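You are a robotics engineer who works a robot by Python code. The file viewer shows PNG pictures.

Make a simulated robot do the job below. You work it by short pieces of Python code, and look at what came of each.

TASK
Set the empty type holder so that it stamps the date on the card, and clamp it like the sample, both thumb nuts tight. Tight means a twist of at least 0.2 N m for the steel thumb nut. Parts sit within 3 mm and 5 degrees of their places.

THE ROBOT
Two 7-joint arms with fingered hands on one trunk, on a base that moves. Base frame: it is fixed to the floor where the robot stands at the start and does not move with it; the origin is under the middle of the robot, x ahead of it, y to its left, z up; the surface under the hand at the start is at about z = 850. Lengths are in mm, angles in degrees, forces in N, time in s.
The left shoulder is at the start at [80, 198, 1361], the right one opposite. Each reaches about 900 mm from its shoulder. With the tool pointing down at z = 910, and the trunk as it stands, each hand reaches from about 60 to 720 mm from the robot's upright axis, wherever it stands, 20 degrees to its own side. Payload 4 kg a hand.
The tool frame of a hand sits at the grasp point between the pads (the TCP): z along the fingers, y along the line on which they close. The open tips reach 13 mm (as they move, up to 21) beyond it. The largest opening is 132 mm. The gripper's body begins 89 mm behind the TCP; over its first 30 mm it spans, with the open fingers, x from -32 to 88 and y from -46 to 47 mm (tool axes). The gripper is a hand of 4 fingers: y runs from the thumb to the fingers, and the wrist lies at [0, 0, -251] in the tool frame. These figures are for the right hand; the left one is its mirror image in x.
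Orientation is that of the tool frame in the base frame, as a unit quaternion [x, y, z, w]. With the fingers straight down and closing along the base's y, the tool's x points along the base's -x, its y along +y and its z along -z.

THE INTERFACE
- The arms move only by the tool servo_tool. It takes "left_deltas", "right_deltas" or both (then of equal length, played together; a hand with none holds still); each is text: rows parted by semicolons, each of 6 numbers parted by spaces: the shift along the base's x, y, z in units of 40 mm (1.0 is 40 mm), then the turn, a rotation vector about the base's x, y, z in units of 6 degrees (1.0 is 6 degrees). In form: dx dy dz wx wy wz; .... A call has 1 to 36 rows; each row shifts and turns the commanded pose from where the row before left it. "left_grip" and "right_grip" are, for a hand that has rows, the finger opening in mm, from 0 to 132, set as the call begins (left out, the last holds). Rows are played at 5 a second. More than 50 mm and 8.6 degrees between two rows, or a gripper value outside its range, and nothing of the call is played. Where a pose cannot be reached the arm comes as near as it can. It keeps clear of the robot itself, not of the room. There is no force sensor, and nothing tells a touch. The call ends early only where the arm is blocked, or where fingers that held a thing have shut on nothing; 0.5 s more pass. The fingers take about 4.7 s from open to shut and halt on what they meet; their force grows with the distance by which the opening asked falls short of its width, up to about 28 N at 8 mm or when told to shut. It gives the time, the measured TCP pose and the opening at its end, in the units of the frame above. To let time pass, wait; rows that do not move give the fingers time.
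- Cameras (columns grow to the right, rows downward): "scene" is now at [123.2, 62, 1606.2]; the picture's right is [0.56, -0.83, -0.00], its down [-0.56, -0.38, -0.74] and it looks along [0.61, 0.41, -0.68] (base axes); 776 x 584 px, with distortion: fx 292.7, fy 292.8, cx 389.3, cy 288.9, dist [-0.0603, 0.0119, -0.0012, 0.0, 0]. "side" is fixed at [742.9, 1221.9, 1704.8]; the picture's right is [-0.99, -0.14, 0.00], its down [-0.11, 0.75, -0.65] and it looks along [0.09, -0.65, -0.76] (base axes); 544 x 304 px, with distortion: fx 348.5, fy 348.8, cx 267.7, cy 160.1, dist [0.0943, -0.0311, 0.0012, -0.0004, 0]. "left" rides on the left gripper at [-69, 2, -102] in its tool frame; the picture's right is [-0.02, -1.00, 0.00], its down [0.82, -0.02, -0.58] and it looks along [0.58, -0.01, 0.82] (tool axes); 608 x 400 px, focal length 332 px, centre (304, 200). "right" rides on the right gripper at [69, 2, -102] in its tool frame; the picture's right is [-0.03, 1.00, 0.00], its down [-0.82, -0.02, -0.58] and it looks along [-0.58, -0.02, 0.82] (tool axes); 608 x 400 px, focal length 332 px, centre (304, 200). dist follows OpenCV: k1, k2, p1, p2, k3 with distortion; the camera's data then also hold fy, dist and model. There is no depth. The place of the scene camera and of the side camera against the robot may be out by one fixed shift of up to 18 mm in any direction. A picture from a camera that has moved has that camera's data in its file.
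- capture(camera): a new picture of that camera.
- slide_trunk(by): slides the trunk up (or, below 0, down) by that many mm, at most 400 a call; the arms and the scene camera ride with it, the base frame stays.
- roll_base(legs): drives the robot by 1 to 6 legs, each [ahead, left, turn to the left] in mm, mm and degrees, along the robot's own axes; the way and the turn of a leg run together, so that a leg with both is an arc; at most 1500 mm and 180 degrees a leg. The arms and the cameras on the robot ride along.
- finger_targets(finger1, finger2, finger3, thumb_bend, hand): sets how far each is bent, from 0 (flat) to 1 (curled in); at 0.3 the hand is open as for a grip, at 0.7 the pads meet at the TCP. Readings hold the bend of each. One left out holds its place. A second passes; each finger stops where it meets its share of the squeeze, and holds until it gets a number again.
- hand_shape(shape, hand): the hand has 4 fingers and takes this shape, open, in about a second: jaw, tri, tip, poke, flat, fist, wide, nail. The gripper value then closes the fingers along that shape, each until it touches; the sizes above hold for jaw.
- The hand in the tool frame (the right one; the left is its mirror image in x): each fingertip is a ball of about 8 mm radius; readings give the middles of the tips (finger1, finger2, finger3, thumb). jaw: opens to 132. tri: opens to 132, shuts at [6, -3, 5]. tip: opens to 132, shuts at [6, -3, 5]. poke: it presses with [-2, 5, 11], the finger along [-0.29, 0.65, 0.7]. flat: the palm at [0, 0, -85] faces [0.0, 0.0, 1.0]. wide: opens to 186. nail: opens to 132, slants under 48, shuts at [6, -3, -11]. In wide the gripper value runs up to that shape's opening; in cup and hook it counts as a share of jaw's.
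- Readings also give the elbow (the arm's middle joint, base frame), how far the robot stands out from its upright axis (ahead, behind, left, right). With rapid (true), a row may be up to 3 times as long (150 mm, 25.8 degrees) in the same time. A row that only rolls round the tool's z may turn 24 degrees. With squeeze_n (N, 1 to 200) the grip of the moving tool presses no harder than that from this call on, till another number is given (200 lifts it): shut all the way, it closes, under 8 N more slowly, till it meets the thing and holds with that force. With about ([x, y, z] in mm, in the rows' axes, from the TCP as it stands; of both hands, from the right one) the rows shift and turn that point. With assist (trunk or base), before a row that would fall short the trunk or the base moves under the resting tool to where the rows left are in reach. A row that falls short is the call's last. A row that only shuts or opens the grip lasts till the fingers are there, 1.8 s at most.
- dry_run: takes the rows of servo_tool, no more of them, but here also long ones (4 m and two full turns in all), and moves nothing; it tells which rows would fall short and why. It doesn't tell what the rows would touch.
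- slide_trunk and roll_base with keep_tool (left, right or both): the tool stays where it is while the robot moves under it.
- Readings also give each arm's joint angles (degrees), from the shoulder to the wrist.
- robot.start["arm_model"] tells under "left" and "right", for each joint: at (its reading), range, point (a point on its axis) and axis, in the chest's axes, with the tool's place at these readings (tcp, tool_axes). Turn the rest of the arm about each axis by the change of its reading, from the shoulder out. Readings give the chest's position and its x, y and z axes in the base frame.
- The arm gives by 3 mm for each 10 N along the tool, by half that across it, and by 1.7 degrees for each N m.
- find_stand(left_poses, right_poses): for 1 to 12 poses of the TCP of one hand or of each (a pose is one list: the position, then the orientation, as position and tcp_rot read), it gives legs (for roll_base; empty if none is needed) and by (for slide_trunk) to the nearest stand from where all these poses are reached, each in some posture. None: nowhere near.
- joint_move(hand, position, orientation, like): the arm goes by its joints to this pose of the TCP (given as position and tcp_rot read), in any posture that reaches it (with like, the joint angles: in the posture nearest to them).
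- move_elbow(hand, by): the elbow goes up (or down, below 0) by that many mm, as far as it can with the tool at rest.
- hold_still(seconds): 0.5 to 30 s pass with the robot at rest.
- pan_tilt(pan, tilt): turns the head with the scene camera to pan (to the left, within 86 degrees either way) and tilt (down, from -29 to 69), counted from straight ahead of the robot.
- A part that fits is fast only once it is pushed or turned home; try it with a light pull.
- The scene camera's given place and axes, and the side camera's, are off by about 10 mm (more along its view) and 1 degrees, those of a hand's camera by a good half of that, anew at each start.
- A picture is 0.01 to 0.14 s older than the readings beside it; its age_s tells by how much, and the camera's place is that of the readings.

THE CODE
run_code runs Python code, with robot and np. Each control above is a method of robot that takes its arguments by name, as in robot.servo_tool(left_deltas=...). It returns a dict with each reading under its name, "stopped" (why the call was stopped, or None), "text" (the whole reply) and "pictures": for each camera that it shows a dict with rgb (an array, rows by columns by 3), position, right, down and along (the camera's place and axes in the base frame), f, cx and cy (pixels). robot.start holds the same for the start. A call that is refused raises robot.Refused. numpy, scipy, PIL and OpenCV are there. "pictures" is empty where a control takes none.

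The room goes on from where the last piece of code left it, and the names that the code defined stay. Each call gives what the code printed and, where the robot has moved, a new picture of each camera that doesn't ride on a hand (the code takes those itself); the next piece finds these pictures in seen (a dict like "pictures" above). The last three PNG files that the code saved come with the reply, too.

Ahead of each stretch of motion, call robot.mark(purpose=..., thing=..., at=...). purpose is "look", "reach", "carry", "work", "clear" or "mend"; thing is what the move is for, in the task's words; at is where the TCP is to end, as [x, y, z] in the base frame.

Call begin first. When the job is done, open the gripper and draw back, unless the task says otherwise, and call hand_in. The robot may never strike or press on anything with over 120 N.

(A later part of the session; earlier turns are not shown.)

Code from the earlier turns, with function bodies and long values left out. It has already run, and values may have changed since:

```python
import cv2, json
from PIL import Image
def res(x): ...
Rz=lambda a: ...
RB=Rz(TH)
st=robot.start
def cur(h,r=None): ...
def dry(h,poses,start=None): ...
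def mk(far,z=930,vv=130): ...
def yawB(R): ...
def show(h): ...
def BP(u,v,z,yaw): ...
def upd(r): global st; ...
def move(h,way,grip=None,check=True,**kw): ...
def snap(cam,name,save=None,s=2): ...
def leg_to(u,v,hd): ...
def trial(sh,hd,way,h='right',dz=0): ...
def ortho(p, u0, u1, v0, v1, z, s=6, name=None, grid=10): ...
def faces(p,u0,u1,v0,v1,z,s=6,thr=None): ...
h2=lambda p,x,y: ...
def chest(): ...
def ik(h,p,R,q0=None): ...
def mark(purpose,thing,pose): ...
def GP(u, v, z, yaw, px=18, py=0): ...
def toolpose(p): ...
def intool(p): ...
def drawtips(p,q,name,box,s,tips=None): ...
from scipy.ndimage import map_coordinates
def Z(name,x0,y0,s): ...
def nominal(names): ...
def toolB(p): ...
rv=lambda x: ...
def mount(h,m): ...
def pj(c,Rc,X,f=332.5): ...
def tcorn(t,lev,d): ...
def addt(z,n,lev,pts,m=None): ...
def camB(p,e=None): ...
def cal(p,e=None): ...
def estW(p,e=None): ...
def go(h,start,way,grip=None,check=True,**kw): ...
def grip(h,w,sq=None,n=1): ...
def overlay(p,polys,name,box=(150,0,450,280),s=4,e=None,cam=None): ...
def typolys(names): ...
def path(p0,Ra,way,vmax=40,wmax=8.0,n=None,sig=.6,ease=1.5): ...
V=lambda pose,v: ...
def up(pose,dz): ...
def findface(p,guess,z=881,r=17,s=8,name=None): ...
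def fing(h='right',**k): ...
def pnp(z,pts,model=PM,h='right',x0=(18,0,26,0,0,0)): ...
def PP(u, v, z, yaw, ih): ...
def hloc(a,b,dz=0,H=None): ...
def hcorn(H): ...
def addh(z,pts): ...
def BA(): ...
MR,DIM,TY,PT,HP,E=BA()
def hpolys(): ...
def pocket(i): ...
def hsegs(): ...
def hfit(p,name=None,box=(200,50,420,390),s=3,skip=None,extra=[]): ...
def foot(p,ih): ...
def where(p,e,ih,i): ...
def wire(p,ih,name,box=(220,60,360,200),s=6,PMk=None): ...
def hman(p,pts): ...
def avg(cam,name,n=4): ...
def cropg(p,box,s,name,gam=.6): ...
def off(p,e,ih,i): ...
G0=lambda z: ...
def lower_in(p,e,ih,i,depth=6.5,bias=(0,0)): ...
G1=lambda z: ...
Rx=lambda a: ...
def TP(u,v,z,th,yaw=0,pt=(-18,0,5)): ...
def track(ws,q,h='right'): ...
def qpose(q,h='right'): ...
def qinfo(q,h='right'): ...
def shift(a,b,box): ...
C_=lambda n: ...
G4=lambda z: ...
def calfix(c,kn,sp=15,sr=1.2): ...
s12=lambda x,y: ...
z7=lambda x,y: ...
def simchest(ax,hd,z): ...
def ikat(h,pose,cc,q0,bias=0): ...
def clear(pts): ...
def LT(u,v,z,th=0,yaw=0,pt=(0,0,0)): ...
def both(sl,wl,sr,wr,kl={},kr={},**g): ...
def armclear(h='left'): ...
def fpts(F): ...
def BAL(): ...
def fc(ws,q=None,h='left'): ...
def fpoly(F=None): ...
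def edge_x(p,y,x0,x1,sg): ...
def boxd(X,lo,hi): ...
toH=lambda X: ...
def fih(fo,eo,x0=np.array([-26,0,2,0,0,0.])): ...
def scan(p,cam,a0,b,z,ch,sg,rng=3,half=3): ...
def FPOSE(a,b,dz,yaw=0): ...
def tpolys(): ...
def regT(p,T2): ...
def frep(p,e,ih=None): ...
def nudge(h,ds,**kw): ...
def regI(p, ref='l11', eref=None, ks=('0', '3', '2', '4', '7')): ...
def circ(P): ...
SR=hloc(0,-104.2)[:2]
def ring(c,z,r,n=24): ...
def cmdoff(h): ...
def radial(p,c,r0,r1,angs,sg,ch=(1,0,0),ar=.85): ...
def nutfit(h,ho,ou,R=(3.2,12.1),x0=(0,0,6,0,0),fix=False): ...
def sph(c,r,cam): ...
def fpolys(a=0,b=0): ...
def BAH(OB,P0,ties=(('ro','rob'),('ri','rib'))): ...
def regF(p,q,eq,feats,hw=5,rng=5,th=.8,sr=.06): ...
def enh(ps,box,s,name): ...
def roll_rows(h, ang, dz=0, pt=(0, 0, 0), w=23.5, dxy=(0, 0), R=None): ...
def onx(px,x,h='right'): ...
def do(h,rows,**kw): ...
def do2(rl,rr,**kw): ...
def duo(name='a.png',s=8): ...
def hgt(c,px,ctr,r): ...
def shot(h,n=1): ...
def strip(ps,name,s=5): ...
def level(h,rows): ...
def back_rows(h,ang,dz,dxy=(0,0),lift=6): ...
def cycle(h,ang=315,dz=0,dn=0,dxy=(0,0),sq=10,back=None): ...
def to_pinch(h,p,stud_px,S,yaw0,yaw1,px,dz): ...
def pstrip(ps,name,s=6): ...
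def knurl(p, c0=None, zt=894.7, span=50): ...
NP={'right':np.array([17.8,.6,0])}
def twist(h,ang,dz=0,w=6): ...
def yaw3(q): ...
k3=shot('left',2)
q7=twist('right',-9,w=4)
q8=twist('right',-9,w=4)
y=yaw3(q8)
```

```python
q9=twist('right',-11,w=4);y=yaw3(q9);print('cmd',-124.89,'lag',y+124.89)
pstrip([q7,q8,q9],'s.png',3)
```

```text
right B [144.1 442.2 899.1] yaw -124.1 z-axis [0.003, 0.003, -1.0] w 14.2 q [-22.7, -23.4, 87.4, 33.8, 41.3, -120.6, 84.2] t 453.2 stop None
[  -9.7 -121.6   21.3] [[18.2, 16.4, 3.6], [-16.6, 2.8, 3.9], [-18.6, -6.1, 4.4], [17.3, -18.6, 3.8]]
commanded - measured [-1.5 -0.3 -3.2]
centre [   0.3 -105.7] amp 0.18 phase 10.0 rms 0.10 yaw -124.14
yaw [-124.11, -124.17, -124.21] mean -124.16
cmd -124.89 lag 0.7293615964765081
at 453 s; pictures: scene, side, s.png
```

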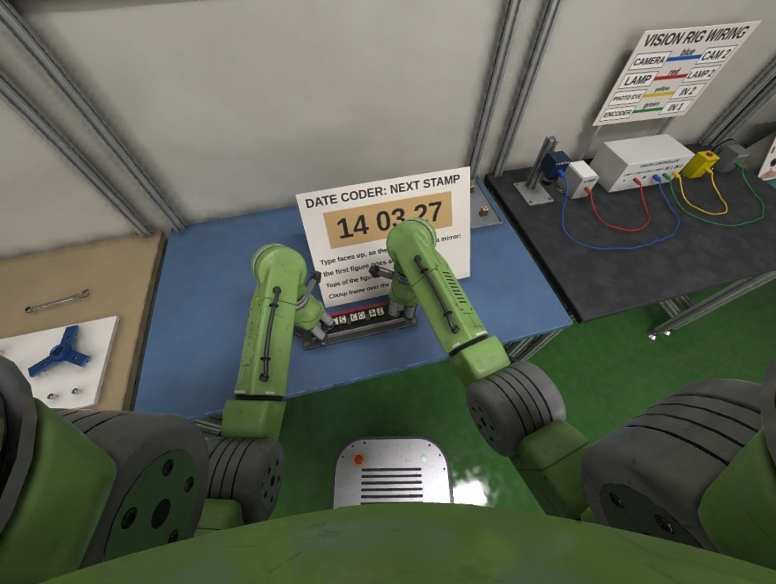

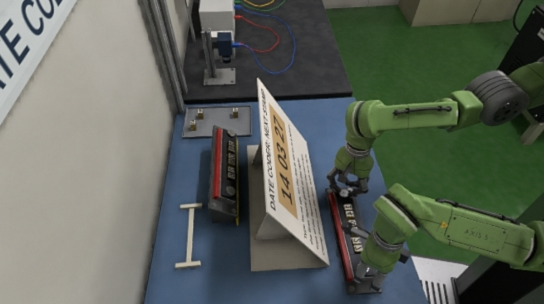

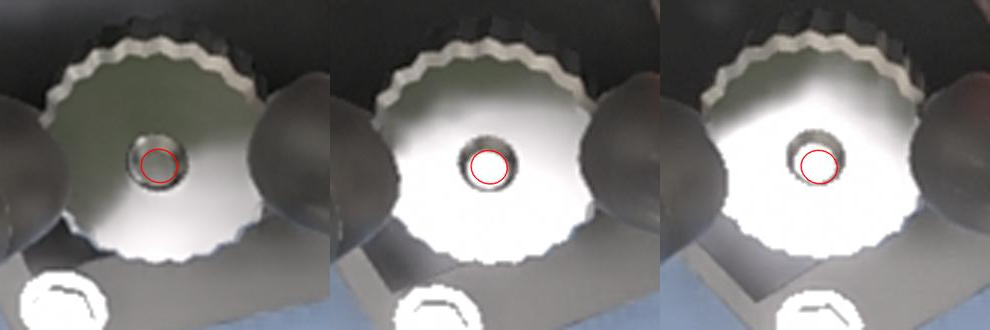

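```python
print(toH(toolB(q9)[0]+toolB(q9)[1]@np.array(NP['right'])), toH([*SR,896.2]))
do('right',[[0,0,1.6/40,0,0,0]]*2)
grip('right',35)
cmdoff('right');show('right')
```

```text
[   0.6 -107.    21.3] [  -0.  -104.2   18.8]
right B [140.6 441.5 899.4] yaw -124.6 z-axis [-0.0, -0.004, -1.0] w 14.1 q [-22.8, -23.7, 87.8, 33.7, 41.3, -121.0, 84.9] t 454.1 stop None
w 37.1 [[18.0, 27.5, 5.1], [-17.6, 25.3, 4.3], [-17.8, -25.2, 5.6], [18.4, -26.7, 4.9]] t 456.3 None
commanded - measured [ 0.5 -1.3  0.1]
right B [141.5 443.5 898.9] yaw -124.7 z-axis [0.004, -0.0, -1.0] w 37.1 q [-23.0, -23.9, 88.0, 33.8, 41.2, -120.7, 85.1] t 456.3 stop None
at 456 s; pictures: scene, side
```

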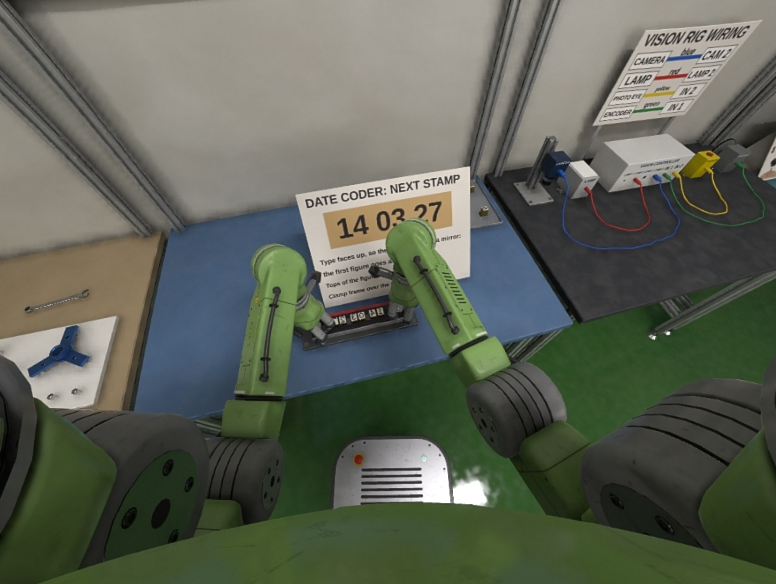

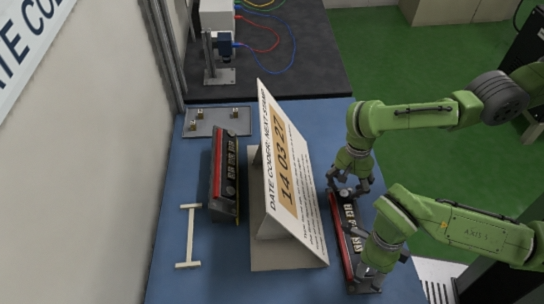

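```python
q10=shot('right',2);knurl(q10);yaw3(q10)
t,R=toolB(q10);print(toH(t+R@np.array(NP['right'])))
for q in (q7,q8,q9):
    t,R=toolB(q);print(toH(t+R@np.array(NP['right'])));knurl(q)
Image.fromarray(np.vstack([q9['rgb'],q10['rgb']]).astype(np.uint8)).resize((1216,1600),Image.LANCZOS).save('a.png')
```

```text
centre [  -0.4 -104.5] amp 0.25 phase 10.1 rms 0.10 yaw -124.70
yaw [-124.74, -124.66, -124.78] mean -124.73
[  -0.9 -105.6   22. ]
[  -0.5 -105.8   21.6]
centre [  -1.7 -105.3] amp 0.22 phase 10.5 rms 0.12 yaw -104.13
[  -0.3 -107.2   21.3]
centre [  -1.  -106.7] amp 0.20 phase 2.5 rms 0.09 yaw -113.34
[   0.6 -107.    21.3]
centre [   0.3 -105.7] amp 0.18 phase 10.0 rms 0.10 yaw -124.14
at 456 s; pictures: a.png
```

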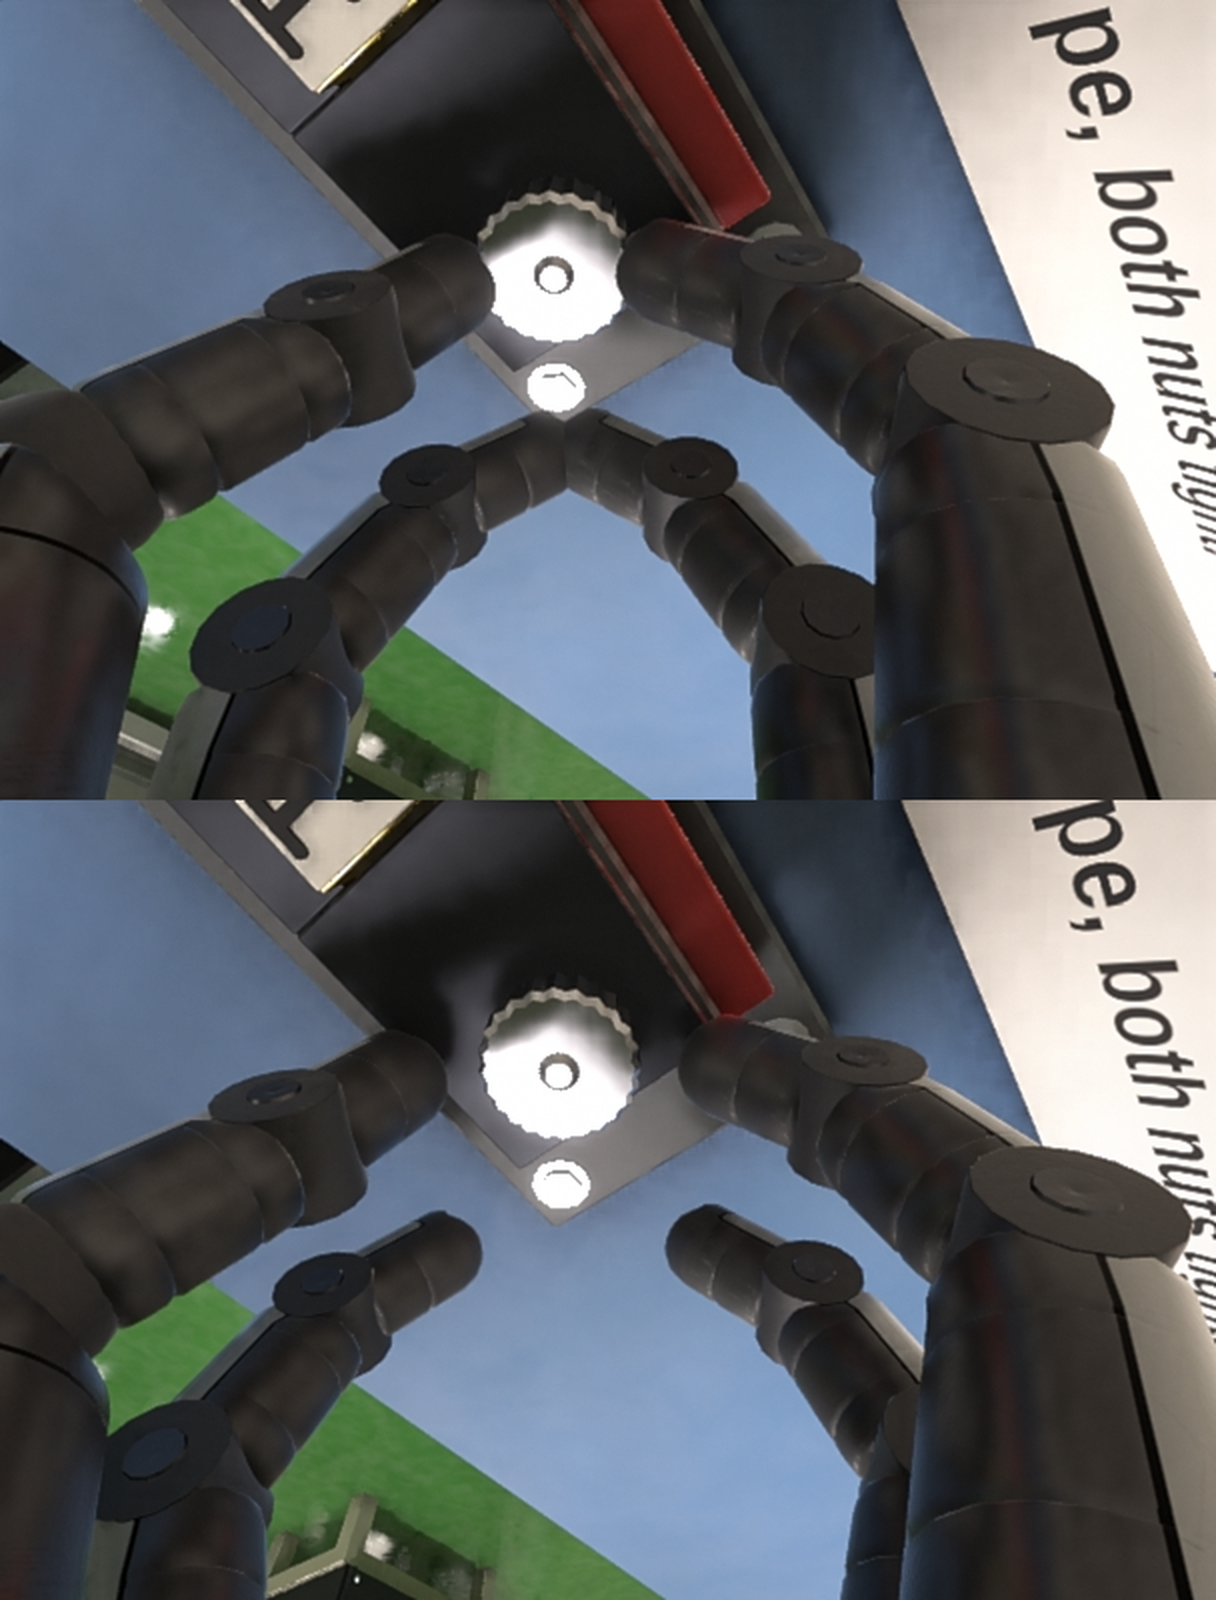

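```python
def rewind_rows(h,ang,lift=6,dz=0,dxy=(0,0),w=8.4):
    R=cur(h)[1];pt=np.array(NP[h],float);n=int(np.ceil(abs(ang)/w+1));s=np.ones(n);s[0]=s[-1]=.5;s/=s.sum()
    zs=np.zeros(n);zs[0]+=lift*.4;zs[-1]+=(dz-lift)*.5
    rows=[[0,0,lift*.6/40,0,0,0]]
    for k,z in zip(s,zs):
        R2=Rz(ang*k)@R;d=R@pt-R2@pt+k*(RB@np.array([*dxy,0.]))+[0,0,z];rows.append([*(d/40),0,0,ang*k/6]);R=R2
    return rows+[[0,0,(dz-lift)*.5/40,0,0,0]]
rows=rewind_rows('right',62,dz=.5,dxy=(0,.6))
mark('work','right thumb nut',(cur('right')[0]+40*np.sum(np.array(rows)[:,:3],0),))
do('right',rows)
q11=shot('right',2);knurl(q11);yaw3(q11);t,R=toolB(q11);print(toH(t+R@np.array(NP['right'])));cmdoff('right')
Image.fromarray(q11['rgb'].astype(np.uint8)).resize((1216,800),Image.LANCZOS).save('a.png')
```

```text
right B [160.2 441.6 900.1] yaw -62.7 z-axis [0.001, 0.007, -1.0] w 36.4 q [-22.1, -16.2, 78.0, 38.7, 44.2, -125.1, 24.7] t 458.9 stop None
centre [  -0.3 -105.9] amp 0.20 phase 9.4 rms 0.14 yaw -62.61
yaw [-62.72, -62.49, -62.6] mean -62.60
[  -0.6 -105.9   23.1]
commanded - measured [ 0.8 -0.4 -1. ]
at 459 s; pictures: scene, side, a.png
```

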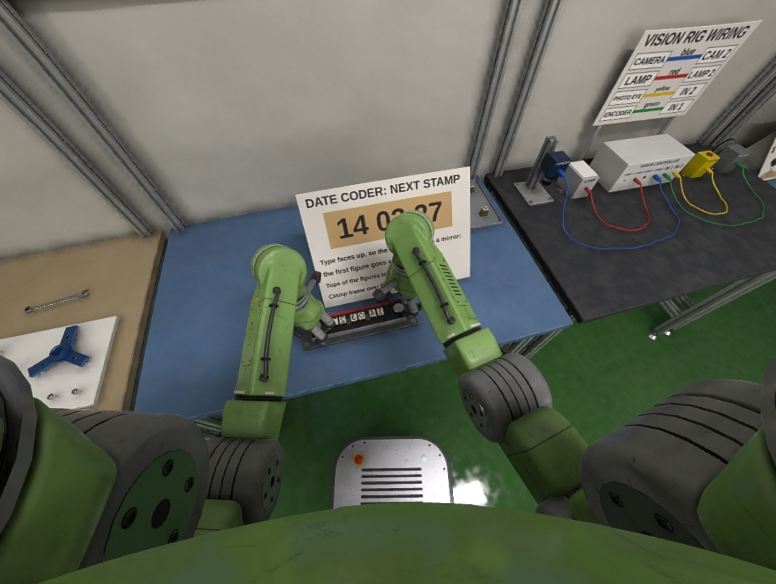

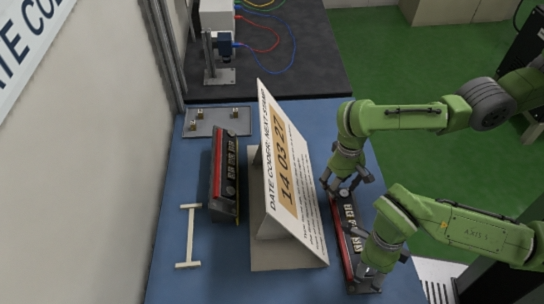

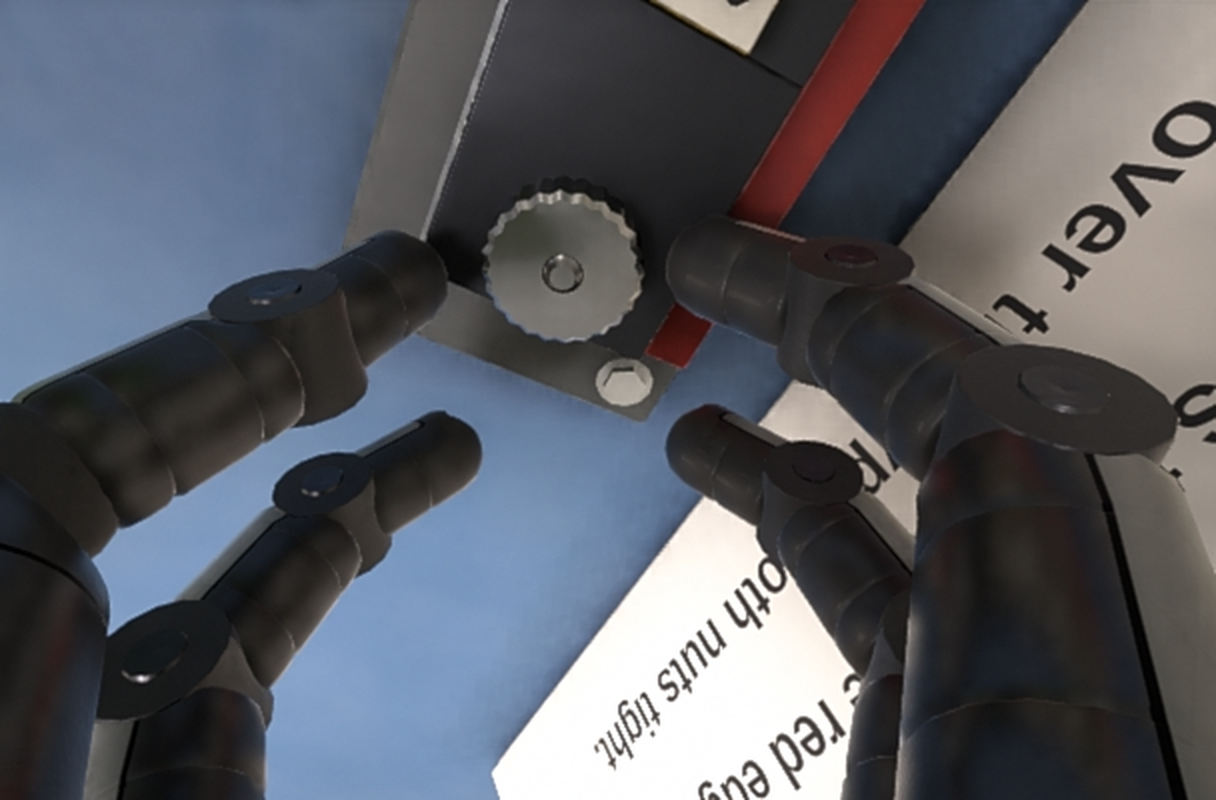

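```python
knurl(k3);t,R=toolB(k3);print(toH(t+R@np.array(NP['left'])))
rows=rewind_rows('left',-26,lift=3,dz=0)
mark('work','left thumb nut',(cur('left')[0]+40*np.sum(np.array(rows)[:,:3],0),))
do('left',rows)
k4=shot('left',2);knurl(k4);yL0=yaw3(k4);t,R=toolB(k4);print(toH(t+R@np.array(NP['left'])));cmdoff('left')
Image.fromarray(k4['rgb'].astype(np.uint8)).resize((1216,800),Image.LANCZOS).save('a.png')
```

```text
centre [ -0.7 104. ] amp 0.20 phase 5.1 rms 0.14 yaw -36.01
[ -0.5 104.   22. ]
left B [146.1 684.3 900.9] yaw -62.0 z-axis [-0.001, -0.002, -1.0] w 34.3 q [-0.1, -45.3, 85.6, 63.0, 47.0, -129.9, 89.0] t 460.8 stop None
centre [ -1.4 104.5] amp 0.21 phase 5.2 rms 0.15 yaw -62.01
yaw [-62.0, -62.01, -62.02] mean -62.01
[ -1.7 104.7  22.5]
commanded - measured [-0.  -0.2 -0.8]
at 461 s; pictures: scene, side, a.png
```

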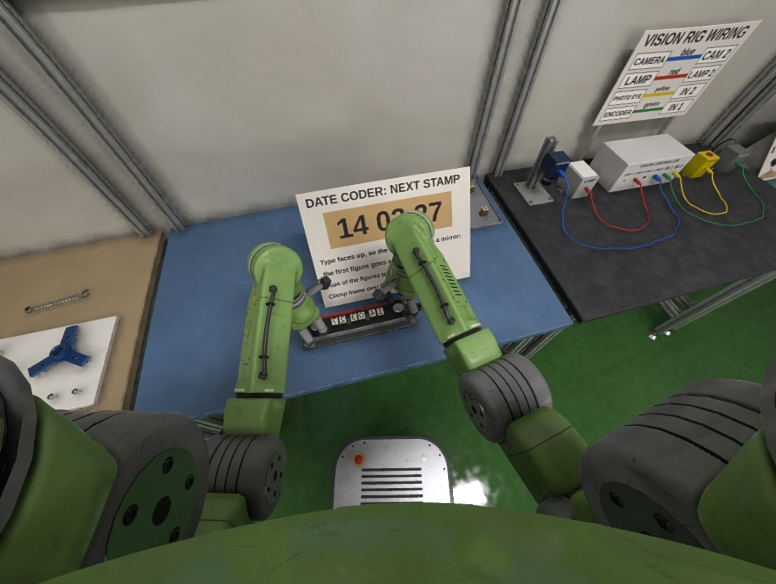

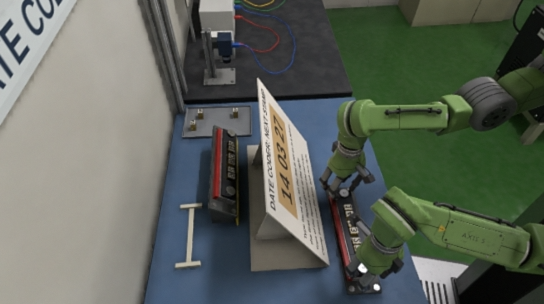

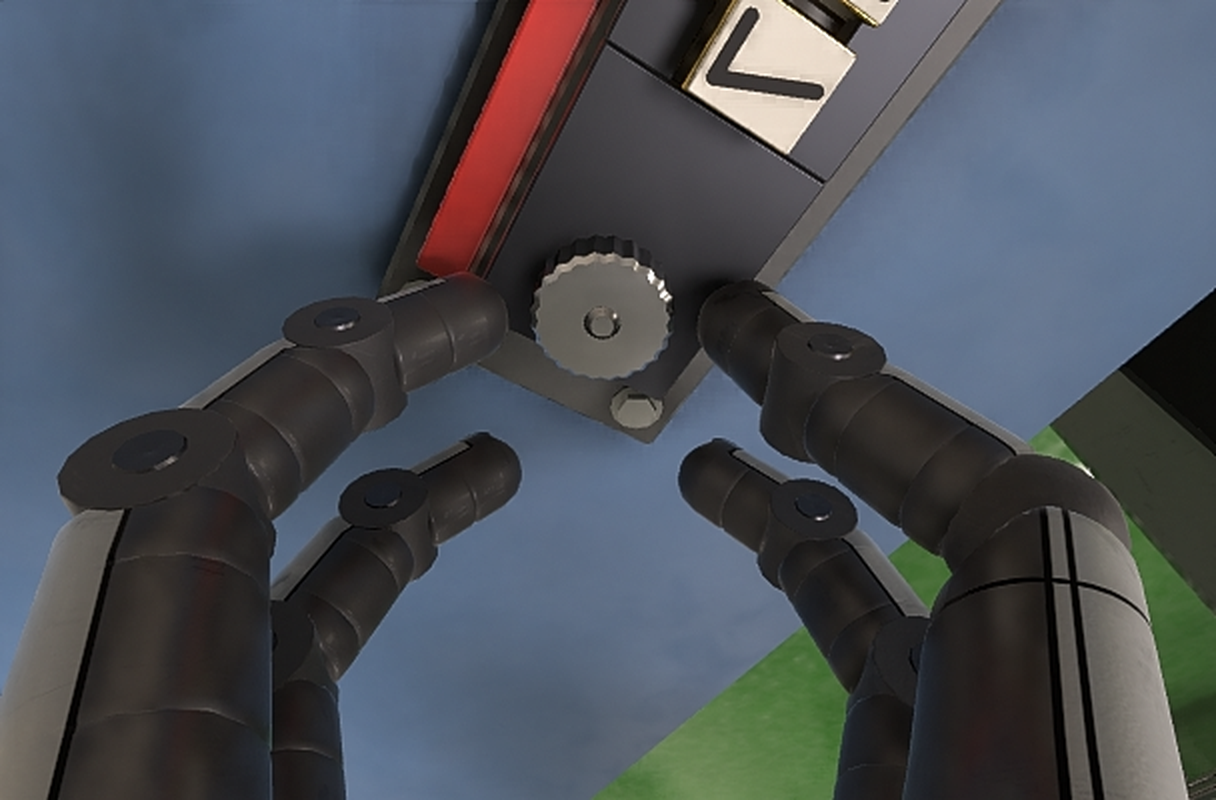

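```python
grip('left',0,200)
do('left',[[0,0,-1.8/40,0,0,0]]*2)
k5=shot('left',2);knurl(k5);yaw3(k5);cmdoff('left');print(st['left_fingertips'])
yLc=-62.0
k6=twist('left',-12,w=4);yLc-=12;print('lag',yaw3(k6)-yLc)
pstrip([k4,k5,k6],'s.png',3)
```

```text
w 15.7 [[-17.8, 18.3, 4.3], [17.6, 5.5, 3.0], [17.8, -4.8, 3.3], [-18.7, -15.8, 4.3]] t 462.8 None
left B [145.7 684.2 899.8] yaw -61.9 z-axis [0.0, 0.0, -1.0] w 15.8 q [-0.1, -45.0, 85.3, 62.8, 46.8, -129.5, 88.8] t 463.4 stop None
centre [ -1.8 105.7] amp 0.21 phase 5.0 rms 0.11 yaw -61.85
yaw [-61.85, -61.86, -61.97] mean -61.89
commanded - measured [ 0.4 -0.3 -3.6]
[[-17.8, 18.3, 4.3], [17.6, 5.5, 3.0], [17.8, -4.8, 3.3], [-18.7, -15.8, 4.3]]
left B [151.1 684.  898.7] yaw -74.0 z-axis [-0.003, -0.009, -1.0] w 16.1 q [0.3, -43.5, 83.6, 63.6, 47.8, -130.3, 76.9] t 464.7 stop None
[ -6.  119.5  20.4] [[-17.8, 18.3, 4.3], [17.6, 5.5, 3.0], [17.8, -4.8, 3.3], [-18.7, -15.8, 4.3]]
commanded - measured [-1.6  1.7 -2.5]
centre [ -0.8 104.7] amp 0.12 phase 4.6 rms 0.81 yaw -74.02
yaw [-74.0, -74.04, -74.12] mean -74.05
lag -0.05346902938369169
at 465 s; pictures: scene, side, s.png
```

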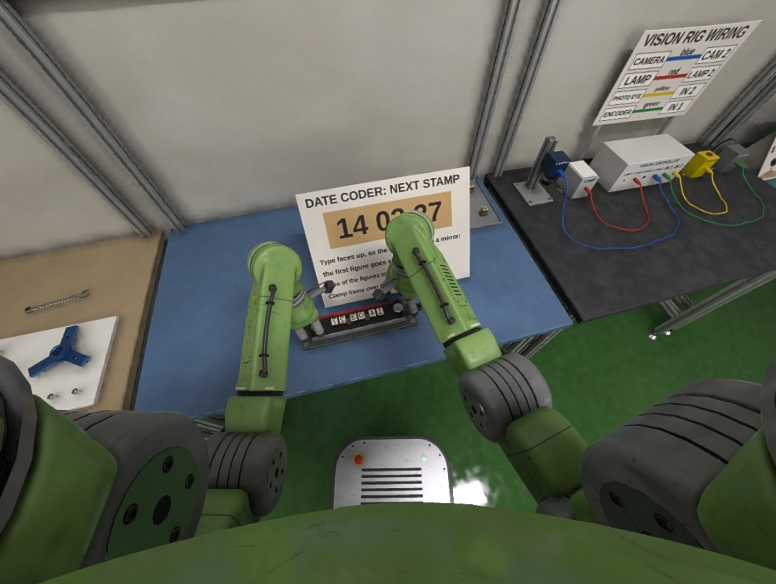

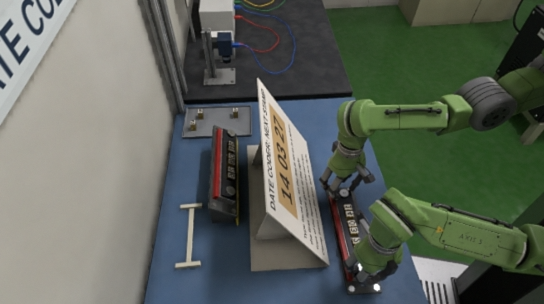

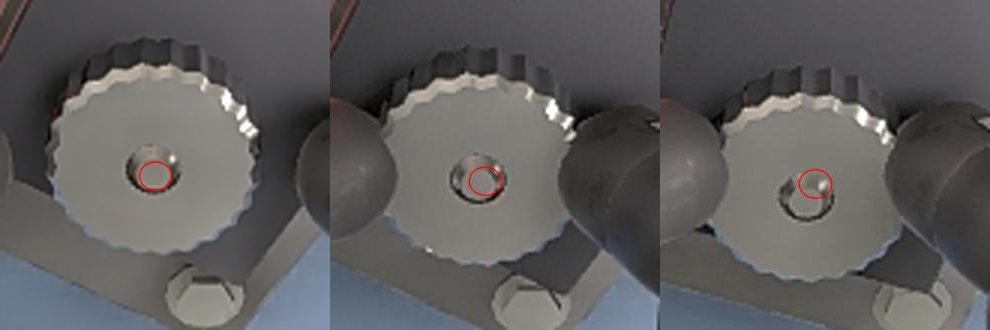

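```python
for k in (k4,k5,k6):
    for sp in (30,38):
        knurl(k,c0=hloc(-1,105,0)[:2],span=sp)
pstrip([k5,k6],'s.png',7)
Image.fromarray(np.vstack([k5['rgb'],k6['rgb']]).astype(np.uint8)).resize((1216,1600),Image.LANCZOS).save('a.png')
```

```text
centre [ -1.5 104.4] amp 0.23 phase 3.5 rms 0.13 yaw -62.01
centre [ -1.4 104.5] amp 0.24 phase 4.8 rms 0.14 yaw -62.01
centre [ -1.8 105.7] amp 0.18 phase 4.5 rms 0.08 yaw -61.85
centre [ -1.8 105.7] amp 0.20 phase 4.9 rms 0.11 yaw -61.85
centre [ -0.6 104.9] amp 0.25 phase 4.6 rms 0.07 yaw -74.02
centre [ -0.6 104.9] amp 0.25 phase 4.7 rms 0.08 yaw -74.02
at 465 s; pictures: s.png, a.png
```

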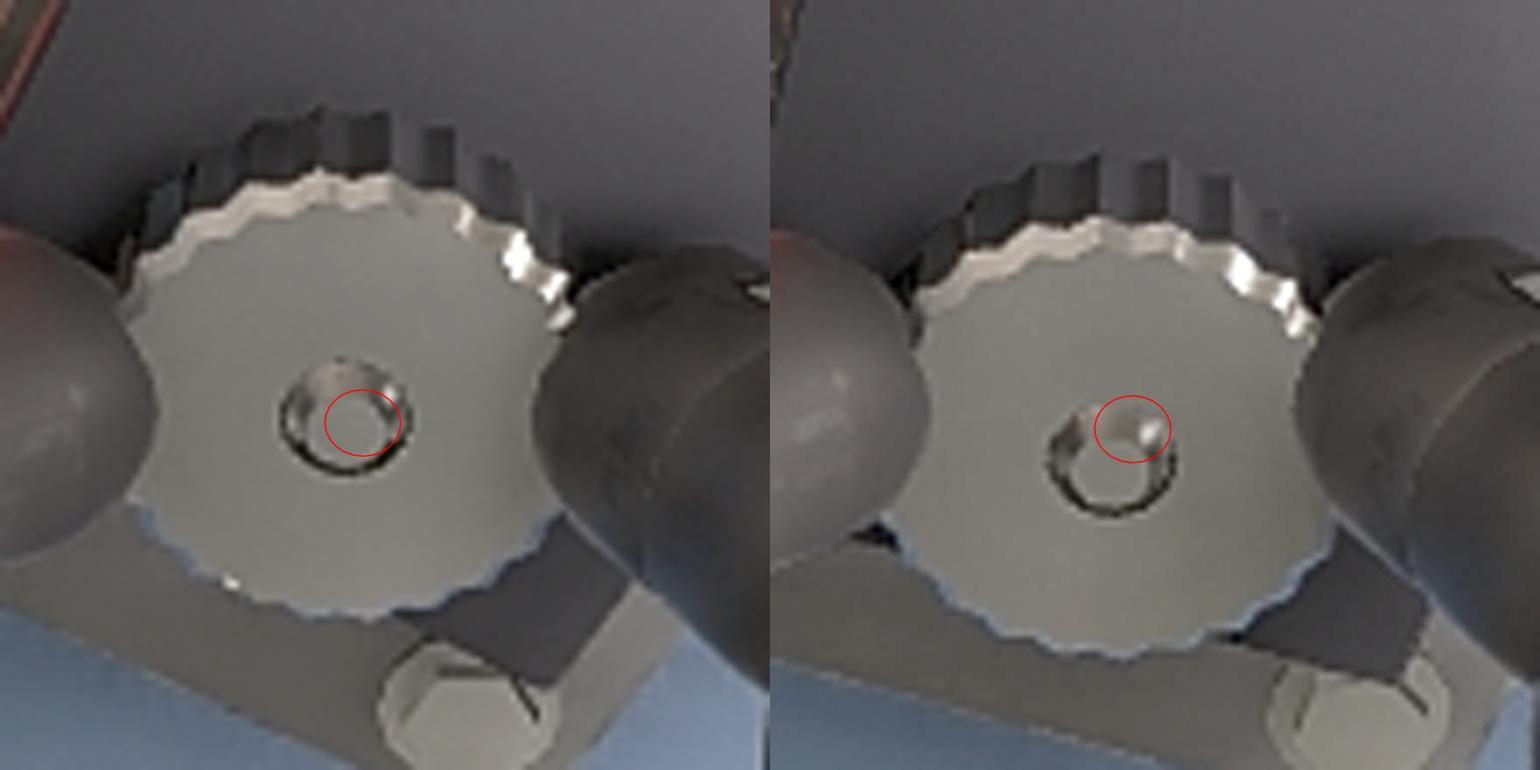

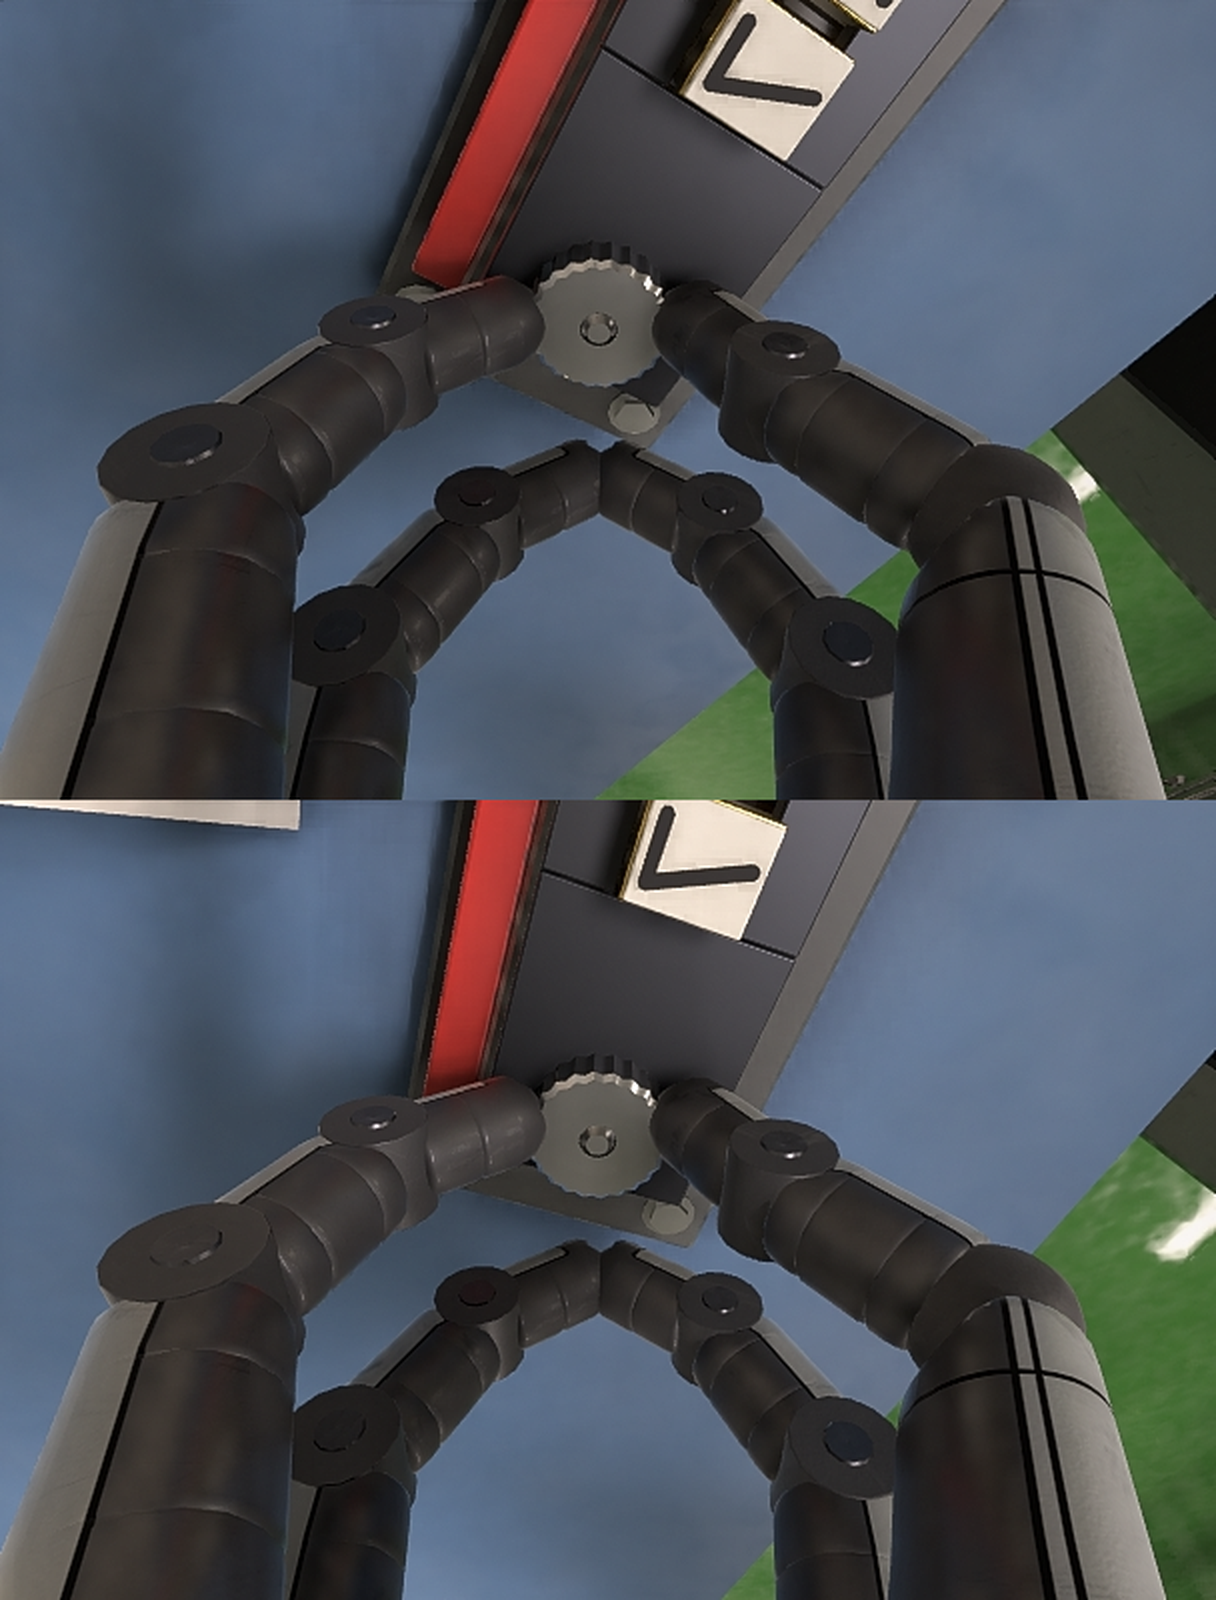

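```python
print(np.round(RB,3))
print(robot.dry_run(left_deltas='0 0 0 0 0 0')['text'])
print({k:v for k,v in st.items() if k not in('text','pictures')})
for nm,q in (('k3',k3),('k4',k4),('k5',k5),('k6',k6),('q7',q7),('q8',q8),('q9',q9),('q10',q10),('q11',q11)):
    h=q['cam'];t,R=toolB(q);print(nm,np.round(toH(t),2),np.round(np.degrees(R[:2,2]),2),q['st'][h+'_joint angles'])
```

```text
[[ 1.  -0.2  0. ]
 [ 0.2  1.   0. ]
 [ 0.   0.   1. ]]
every row is in reach
left fingertips at the last pose, as now bent (base frame): [[589.0, 853.0, 892.0], [560.0, 879.0, 893.0], [551.0, 874.0, 893.0], [560.0, 836.0, 892.0]]
{'stopped': None, 'clock': 464.7, 'left_position': [566.1, 859.1, 898.7], 'left_tcp_rot': [0.509, 0.861, -0.004, 0.002], 'left_gripper_width': 16.1, 'left_shape': 'jaw', 'left_bend': [0.65, 0.72, 0.72, 0.64], 'left_fingertips': [[-17.8, 18.3, 4.3], [17.6, 5.5, 3.0], [17.8, -4.8, 3.3], [-18.7, -15.8, 4.3]], 'left_joint angles': [0.3, -43.5, 83.6, 63.6, 47.8, -130.3, 76.9], 'left_elbow': [259.0, 866.2, 1110.4], 'right_position': [628.2, 624.8, 899.9], 'right_tcp_rot': [0.421, 0.907, 0.003, -0.002], 'right_gripper_width': 36.8, 'right_shape': 'tip', 'right_bend': [0.59, 0.59, 0.59, 0.59], 'right_fingertips': [[17.7, 26.0, 5.3], [-17.7, 26.2, 4.8], [-17.8, -25.2, 5.6], [18.4, -26.7, 4.9]], 'right_joint angles': [-22.1, -16.2, 78.0, 38.7, 44.3, -125.0, 24.7], 'right_elbow': [338.1, 514.5, 1129.7], "left joints allow a turn about the tool's z of": [270.0, -100.0], 'trunk travel left (down, up)': [-749.0, 91.0], 'robot x, y, heading': [153.8, 671.8, -1.1], 'stands out': [540.0, 275.0, 275.0, 287.0], 'chest position': [156.8, 670.2, 1339.7], 'chest axes': [[0.9998, -0.0201, -0.0009], [0.0201, 0.9998, 0.0003], [0.0009, -0.0003, 1.0]], 'head pan, tilt': [0.1, 58.0]}
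k3 [-15.2 114.4  22.1] [-0.2 -0.1] [-1.3, -48.2, 89.2, 60.8, 45.5, -127.6, 114.7]
k4 [-10.3 120.5  22.5] [-0.1 -0.2] [-0.1, -45.3, 85.6, 63.0, 47.0, -129.9, 89.0]
k5 [-10.9 120.7  21.2] [-0.  -0.1] [-0.1, -45.0, 85.3, 62.8, 46.8, -129.5, 88.8]
k6 [ -6.  119.5  20.4] [-0.1 -0.6] [0.3, -43.5, 83.6, 63.6, 47.8, -130.3, 76.9]
q7 [  -5.2 -123.    21.5] [0.1 0.4] [-22.2, -20.8, 83.6, 36.2, 42.7, -122.5, 64.8]
q8 [  -7.7 -123.4   21.3] [0.1 0.1] [-22.5, -22.0, 85.4, 35.1, 42.0, -121.7, 73.7]
q9 [  -9.7 -121.5   21.3] [0.1 0.1] [-22.7, -23.4, 87.4, 33.8, 41.3, -120.6, 84.2]
q10 [ -11.4 -120.    21.9] [ 0.2 -0.1] [-23.0, -23.9, 88.0, 33.8, 41.2, -120.7, 85.1]
q11 [   7.3 -121.9   23. ] [0.1 0.4] [-22.1, -16.2, 78.0, 38.7, 44.2, -125.1, 24.7]
at 465 s; pictures: scene, side
```

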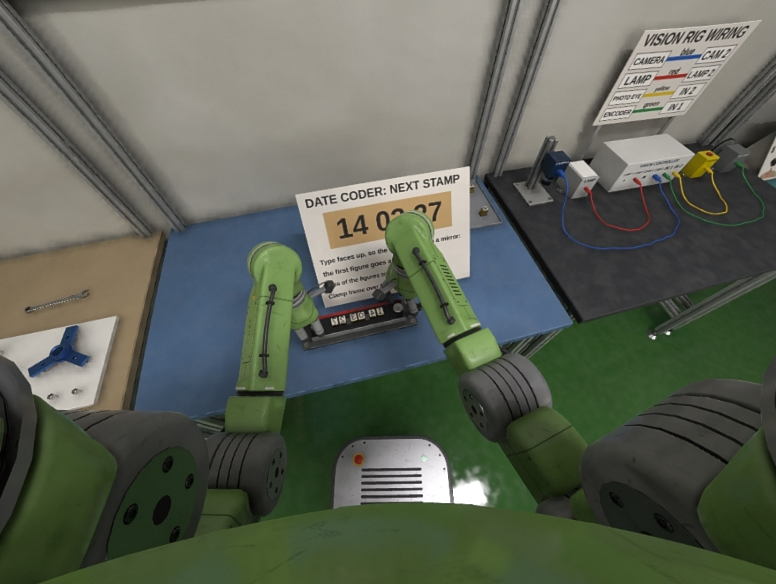

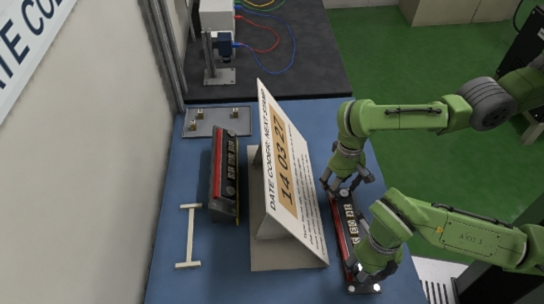

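```python
def kn(p): 
    c=hloc(-1,105,0)[:2] if p['cam']=='left' else hloc(-.5,-105.7,0)[:2]
    return knurl(p,c0=c,span=38)
def tw(h,ang,dz=0,w=4,dxy=(0,0)):
    do(h,roll_rows(h,ang,dz,NP[h],w=w,dxy=dxy));q=shot(h,2);YC[h]+=ang
    print(toH(toolB(q)[0]),st[h+'_fingertips']);cmdoff(h);kn(q);print('lag %.2f'%(yaw3(q)-YC[h]));return q
YC={'left':-74.0,'right':-62.7}
k7=tw('left',-7)
pstrip([k5,k6,k7],'s.png',4)
```

```text
left B [152.9 684.9 899.1] yaw -80.8 z-axis [0.001, -0.007, -1.0] w 16.0 q [0.3, -42.3, 82.6, 63.8, 48.0, -131.0, 70.6] t 465.8 stop None
[ -4.6 120.   21.4] [[-17.8, 18.3, 4.3], [17.6, 5.5, 3.0], [17.8, -4.8, 3.3], [-20.1, -16.3, 4.5]]
commanded - measured [-1.3  1.3 -2.8]
centre [ -1.4 106.1] amp 0.20 phase 4.7 rms 0.13 yaw -80.76
yaw [-80.81, -80.71, -80.82] mean -80.78
lag 0.22
at 466 s; pictures: scene, side, s.png
```

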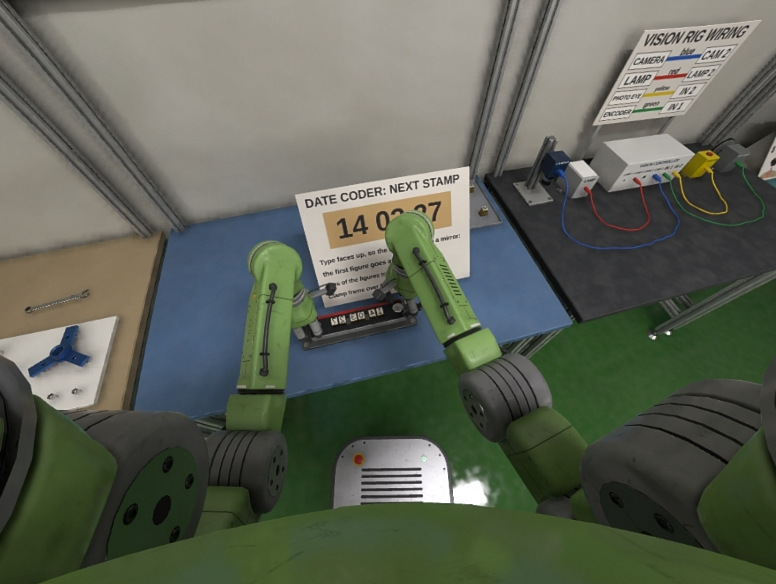

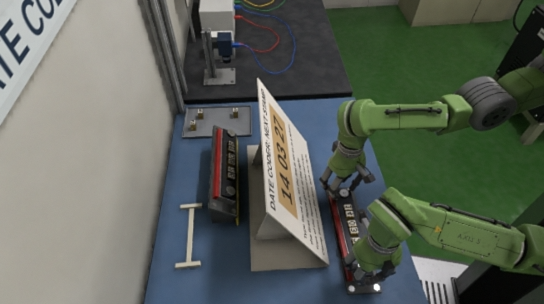

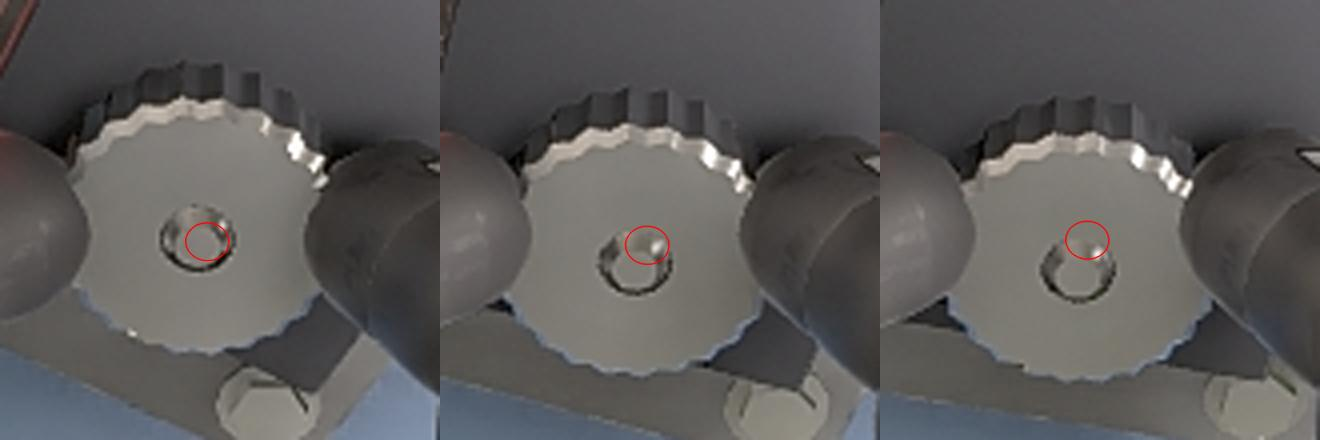

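```python
def rect(p,dz=7.5,res=.1,br=None):
    sg=1 if p['cam']=='left' else -1
    A=np.arange(-45,45,res);B=sg*np.arange(*(br or (30,100)),.5);AA,BB=np.meshgrid(A,B)
    X=HP[:3]+np.stack([AA,BB,np.full_like(AA,dz)],-1).reshape(-1,3)@Rz(HP[3]).T;px=pj(*camB(p),X)
    ok=((px[:,0]>2)&(px[:,0]<605)&(px[:,1]>2)&(px[:,1]<397)).reshape(AA.shape)
    im=np.stack([map_coordinates(p['rgb'][...,c].astype(float),[px[:,1],px[:,0]],order=3,mode='nearest').reshape(AA.shape) for c in range(3)],-1)
    return A,B,im,ok
ims=[]
for q in (k4,k5,k6,k7,q7,q9,q10,q11):
    A,B,im,ok=rect(q);ims.append(cv2.resize((im*ok[...,None]).clip(0,255).astype(np.uint8),(450,350)))
Image.fromarray(np.vstack([np.hstack(ims[:4]),np.hstack(ims[4:])])).save('a.png')
```

```text
at 466 s; pictures: a.png
```

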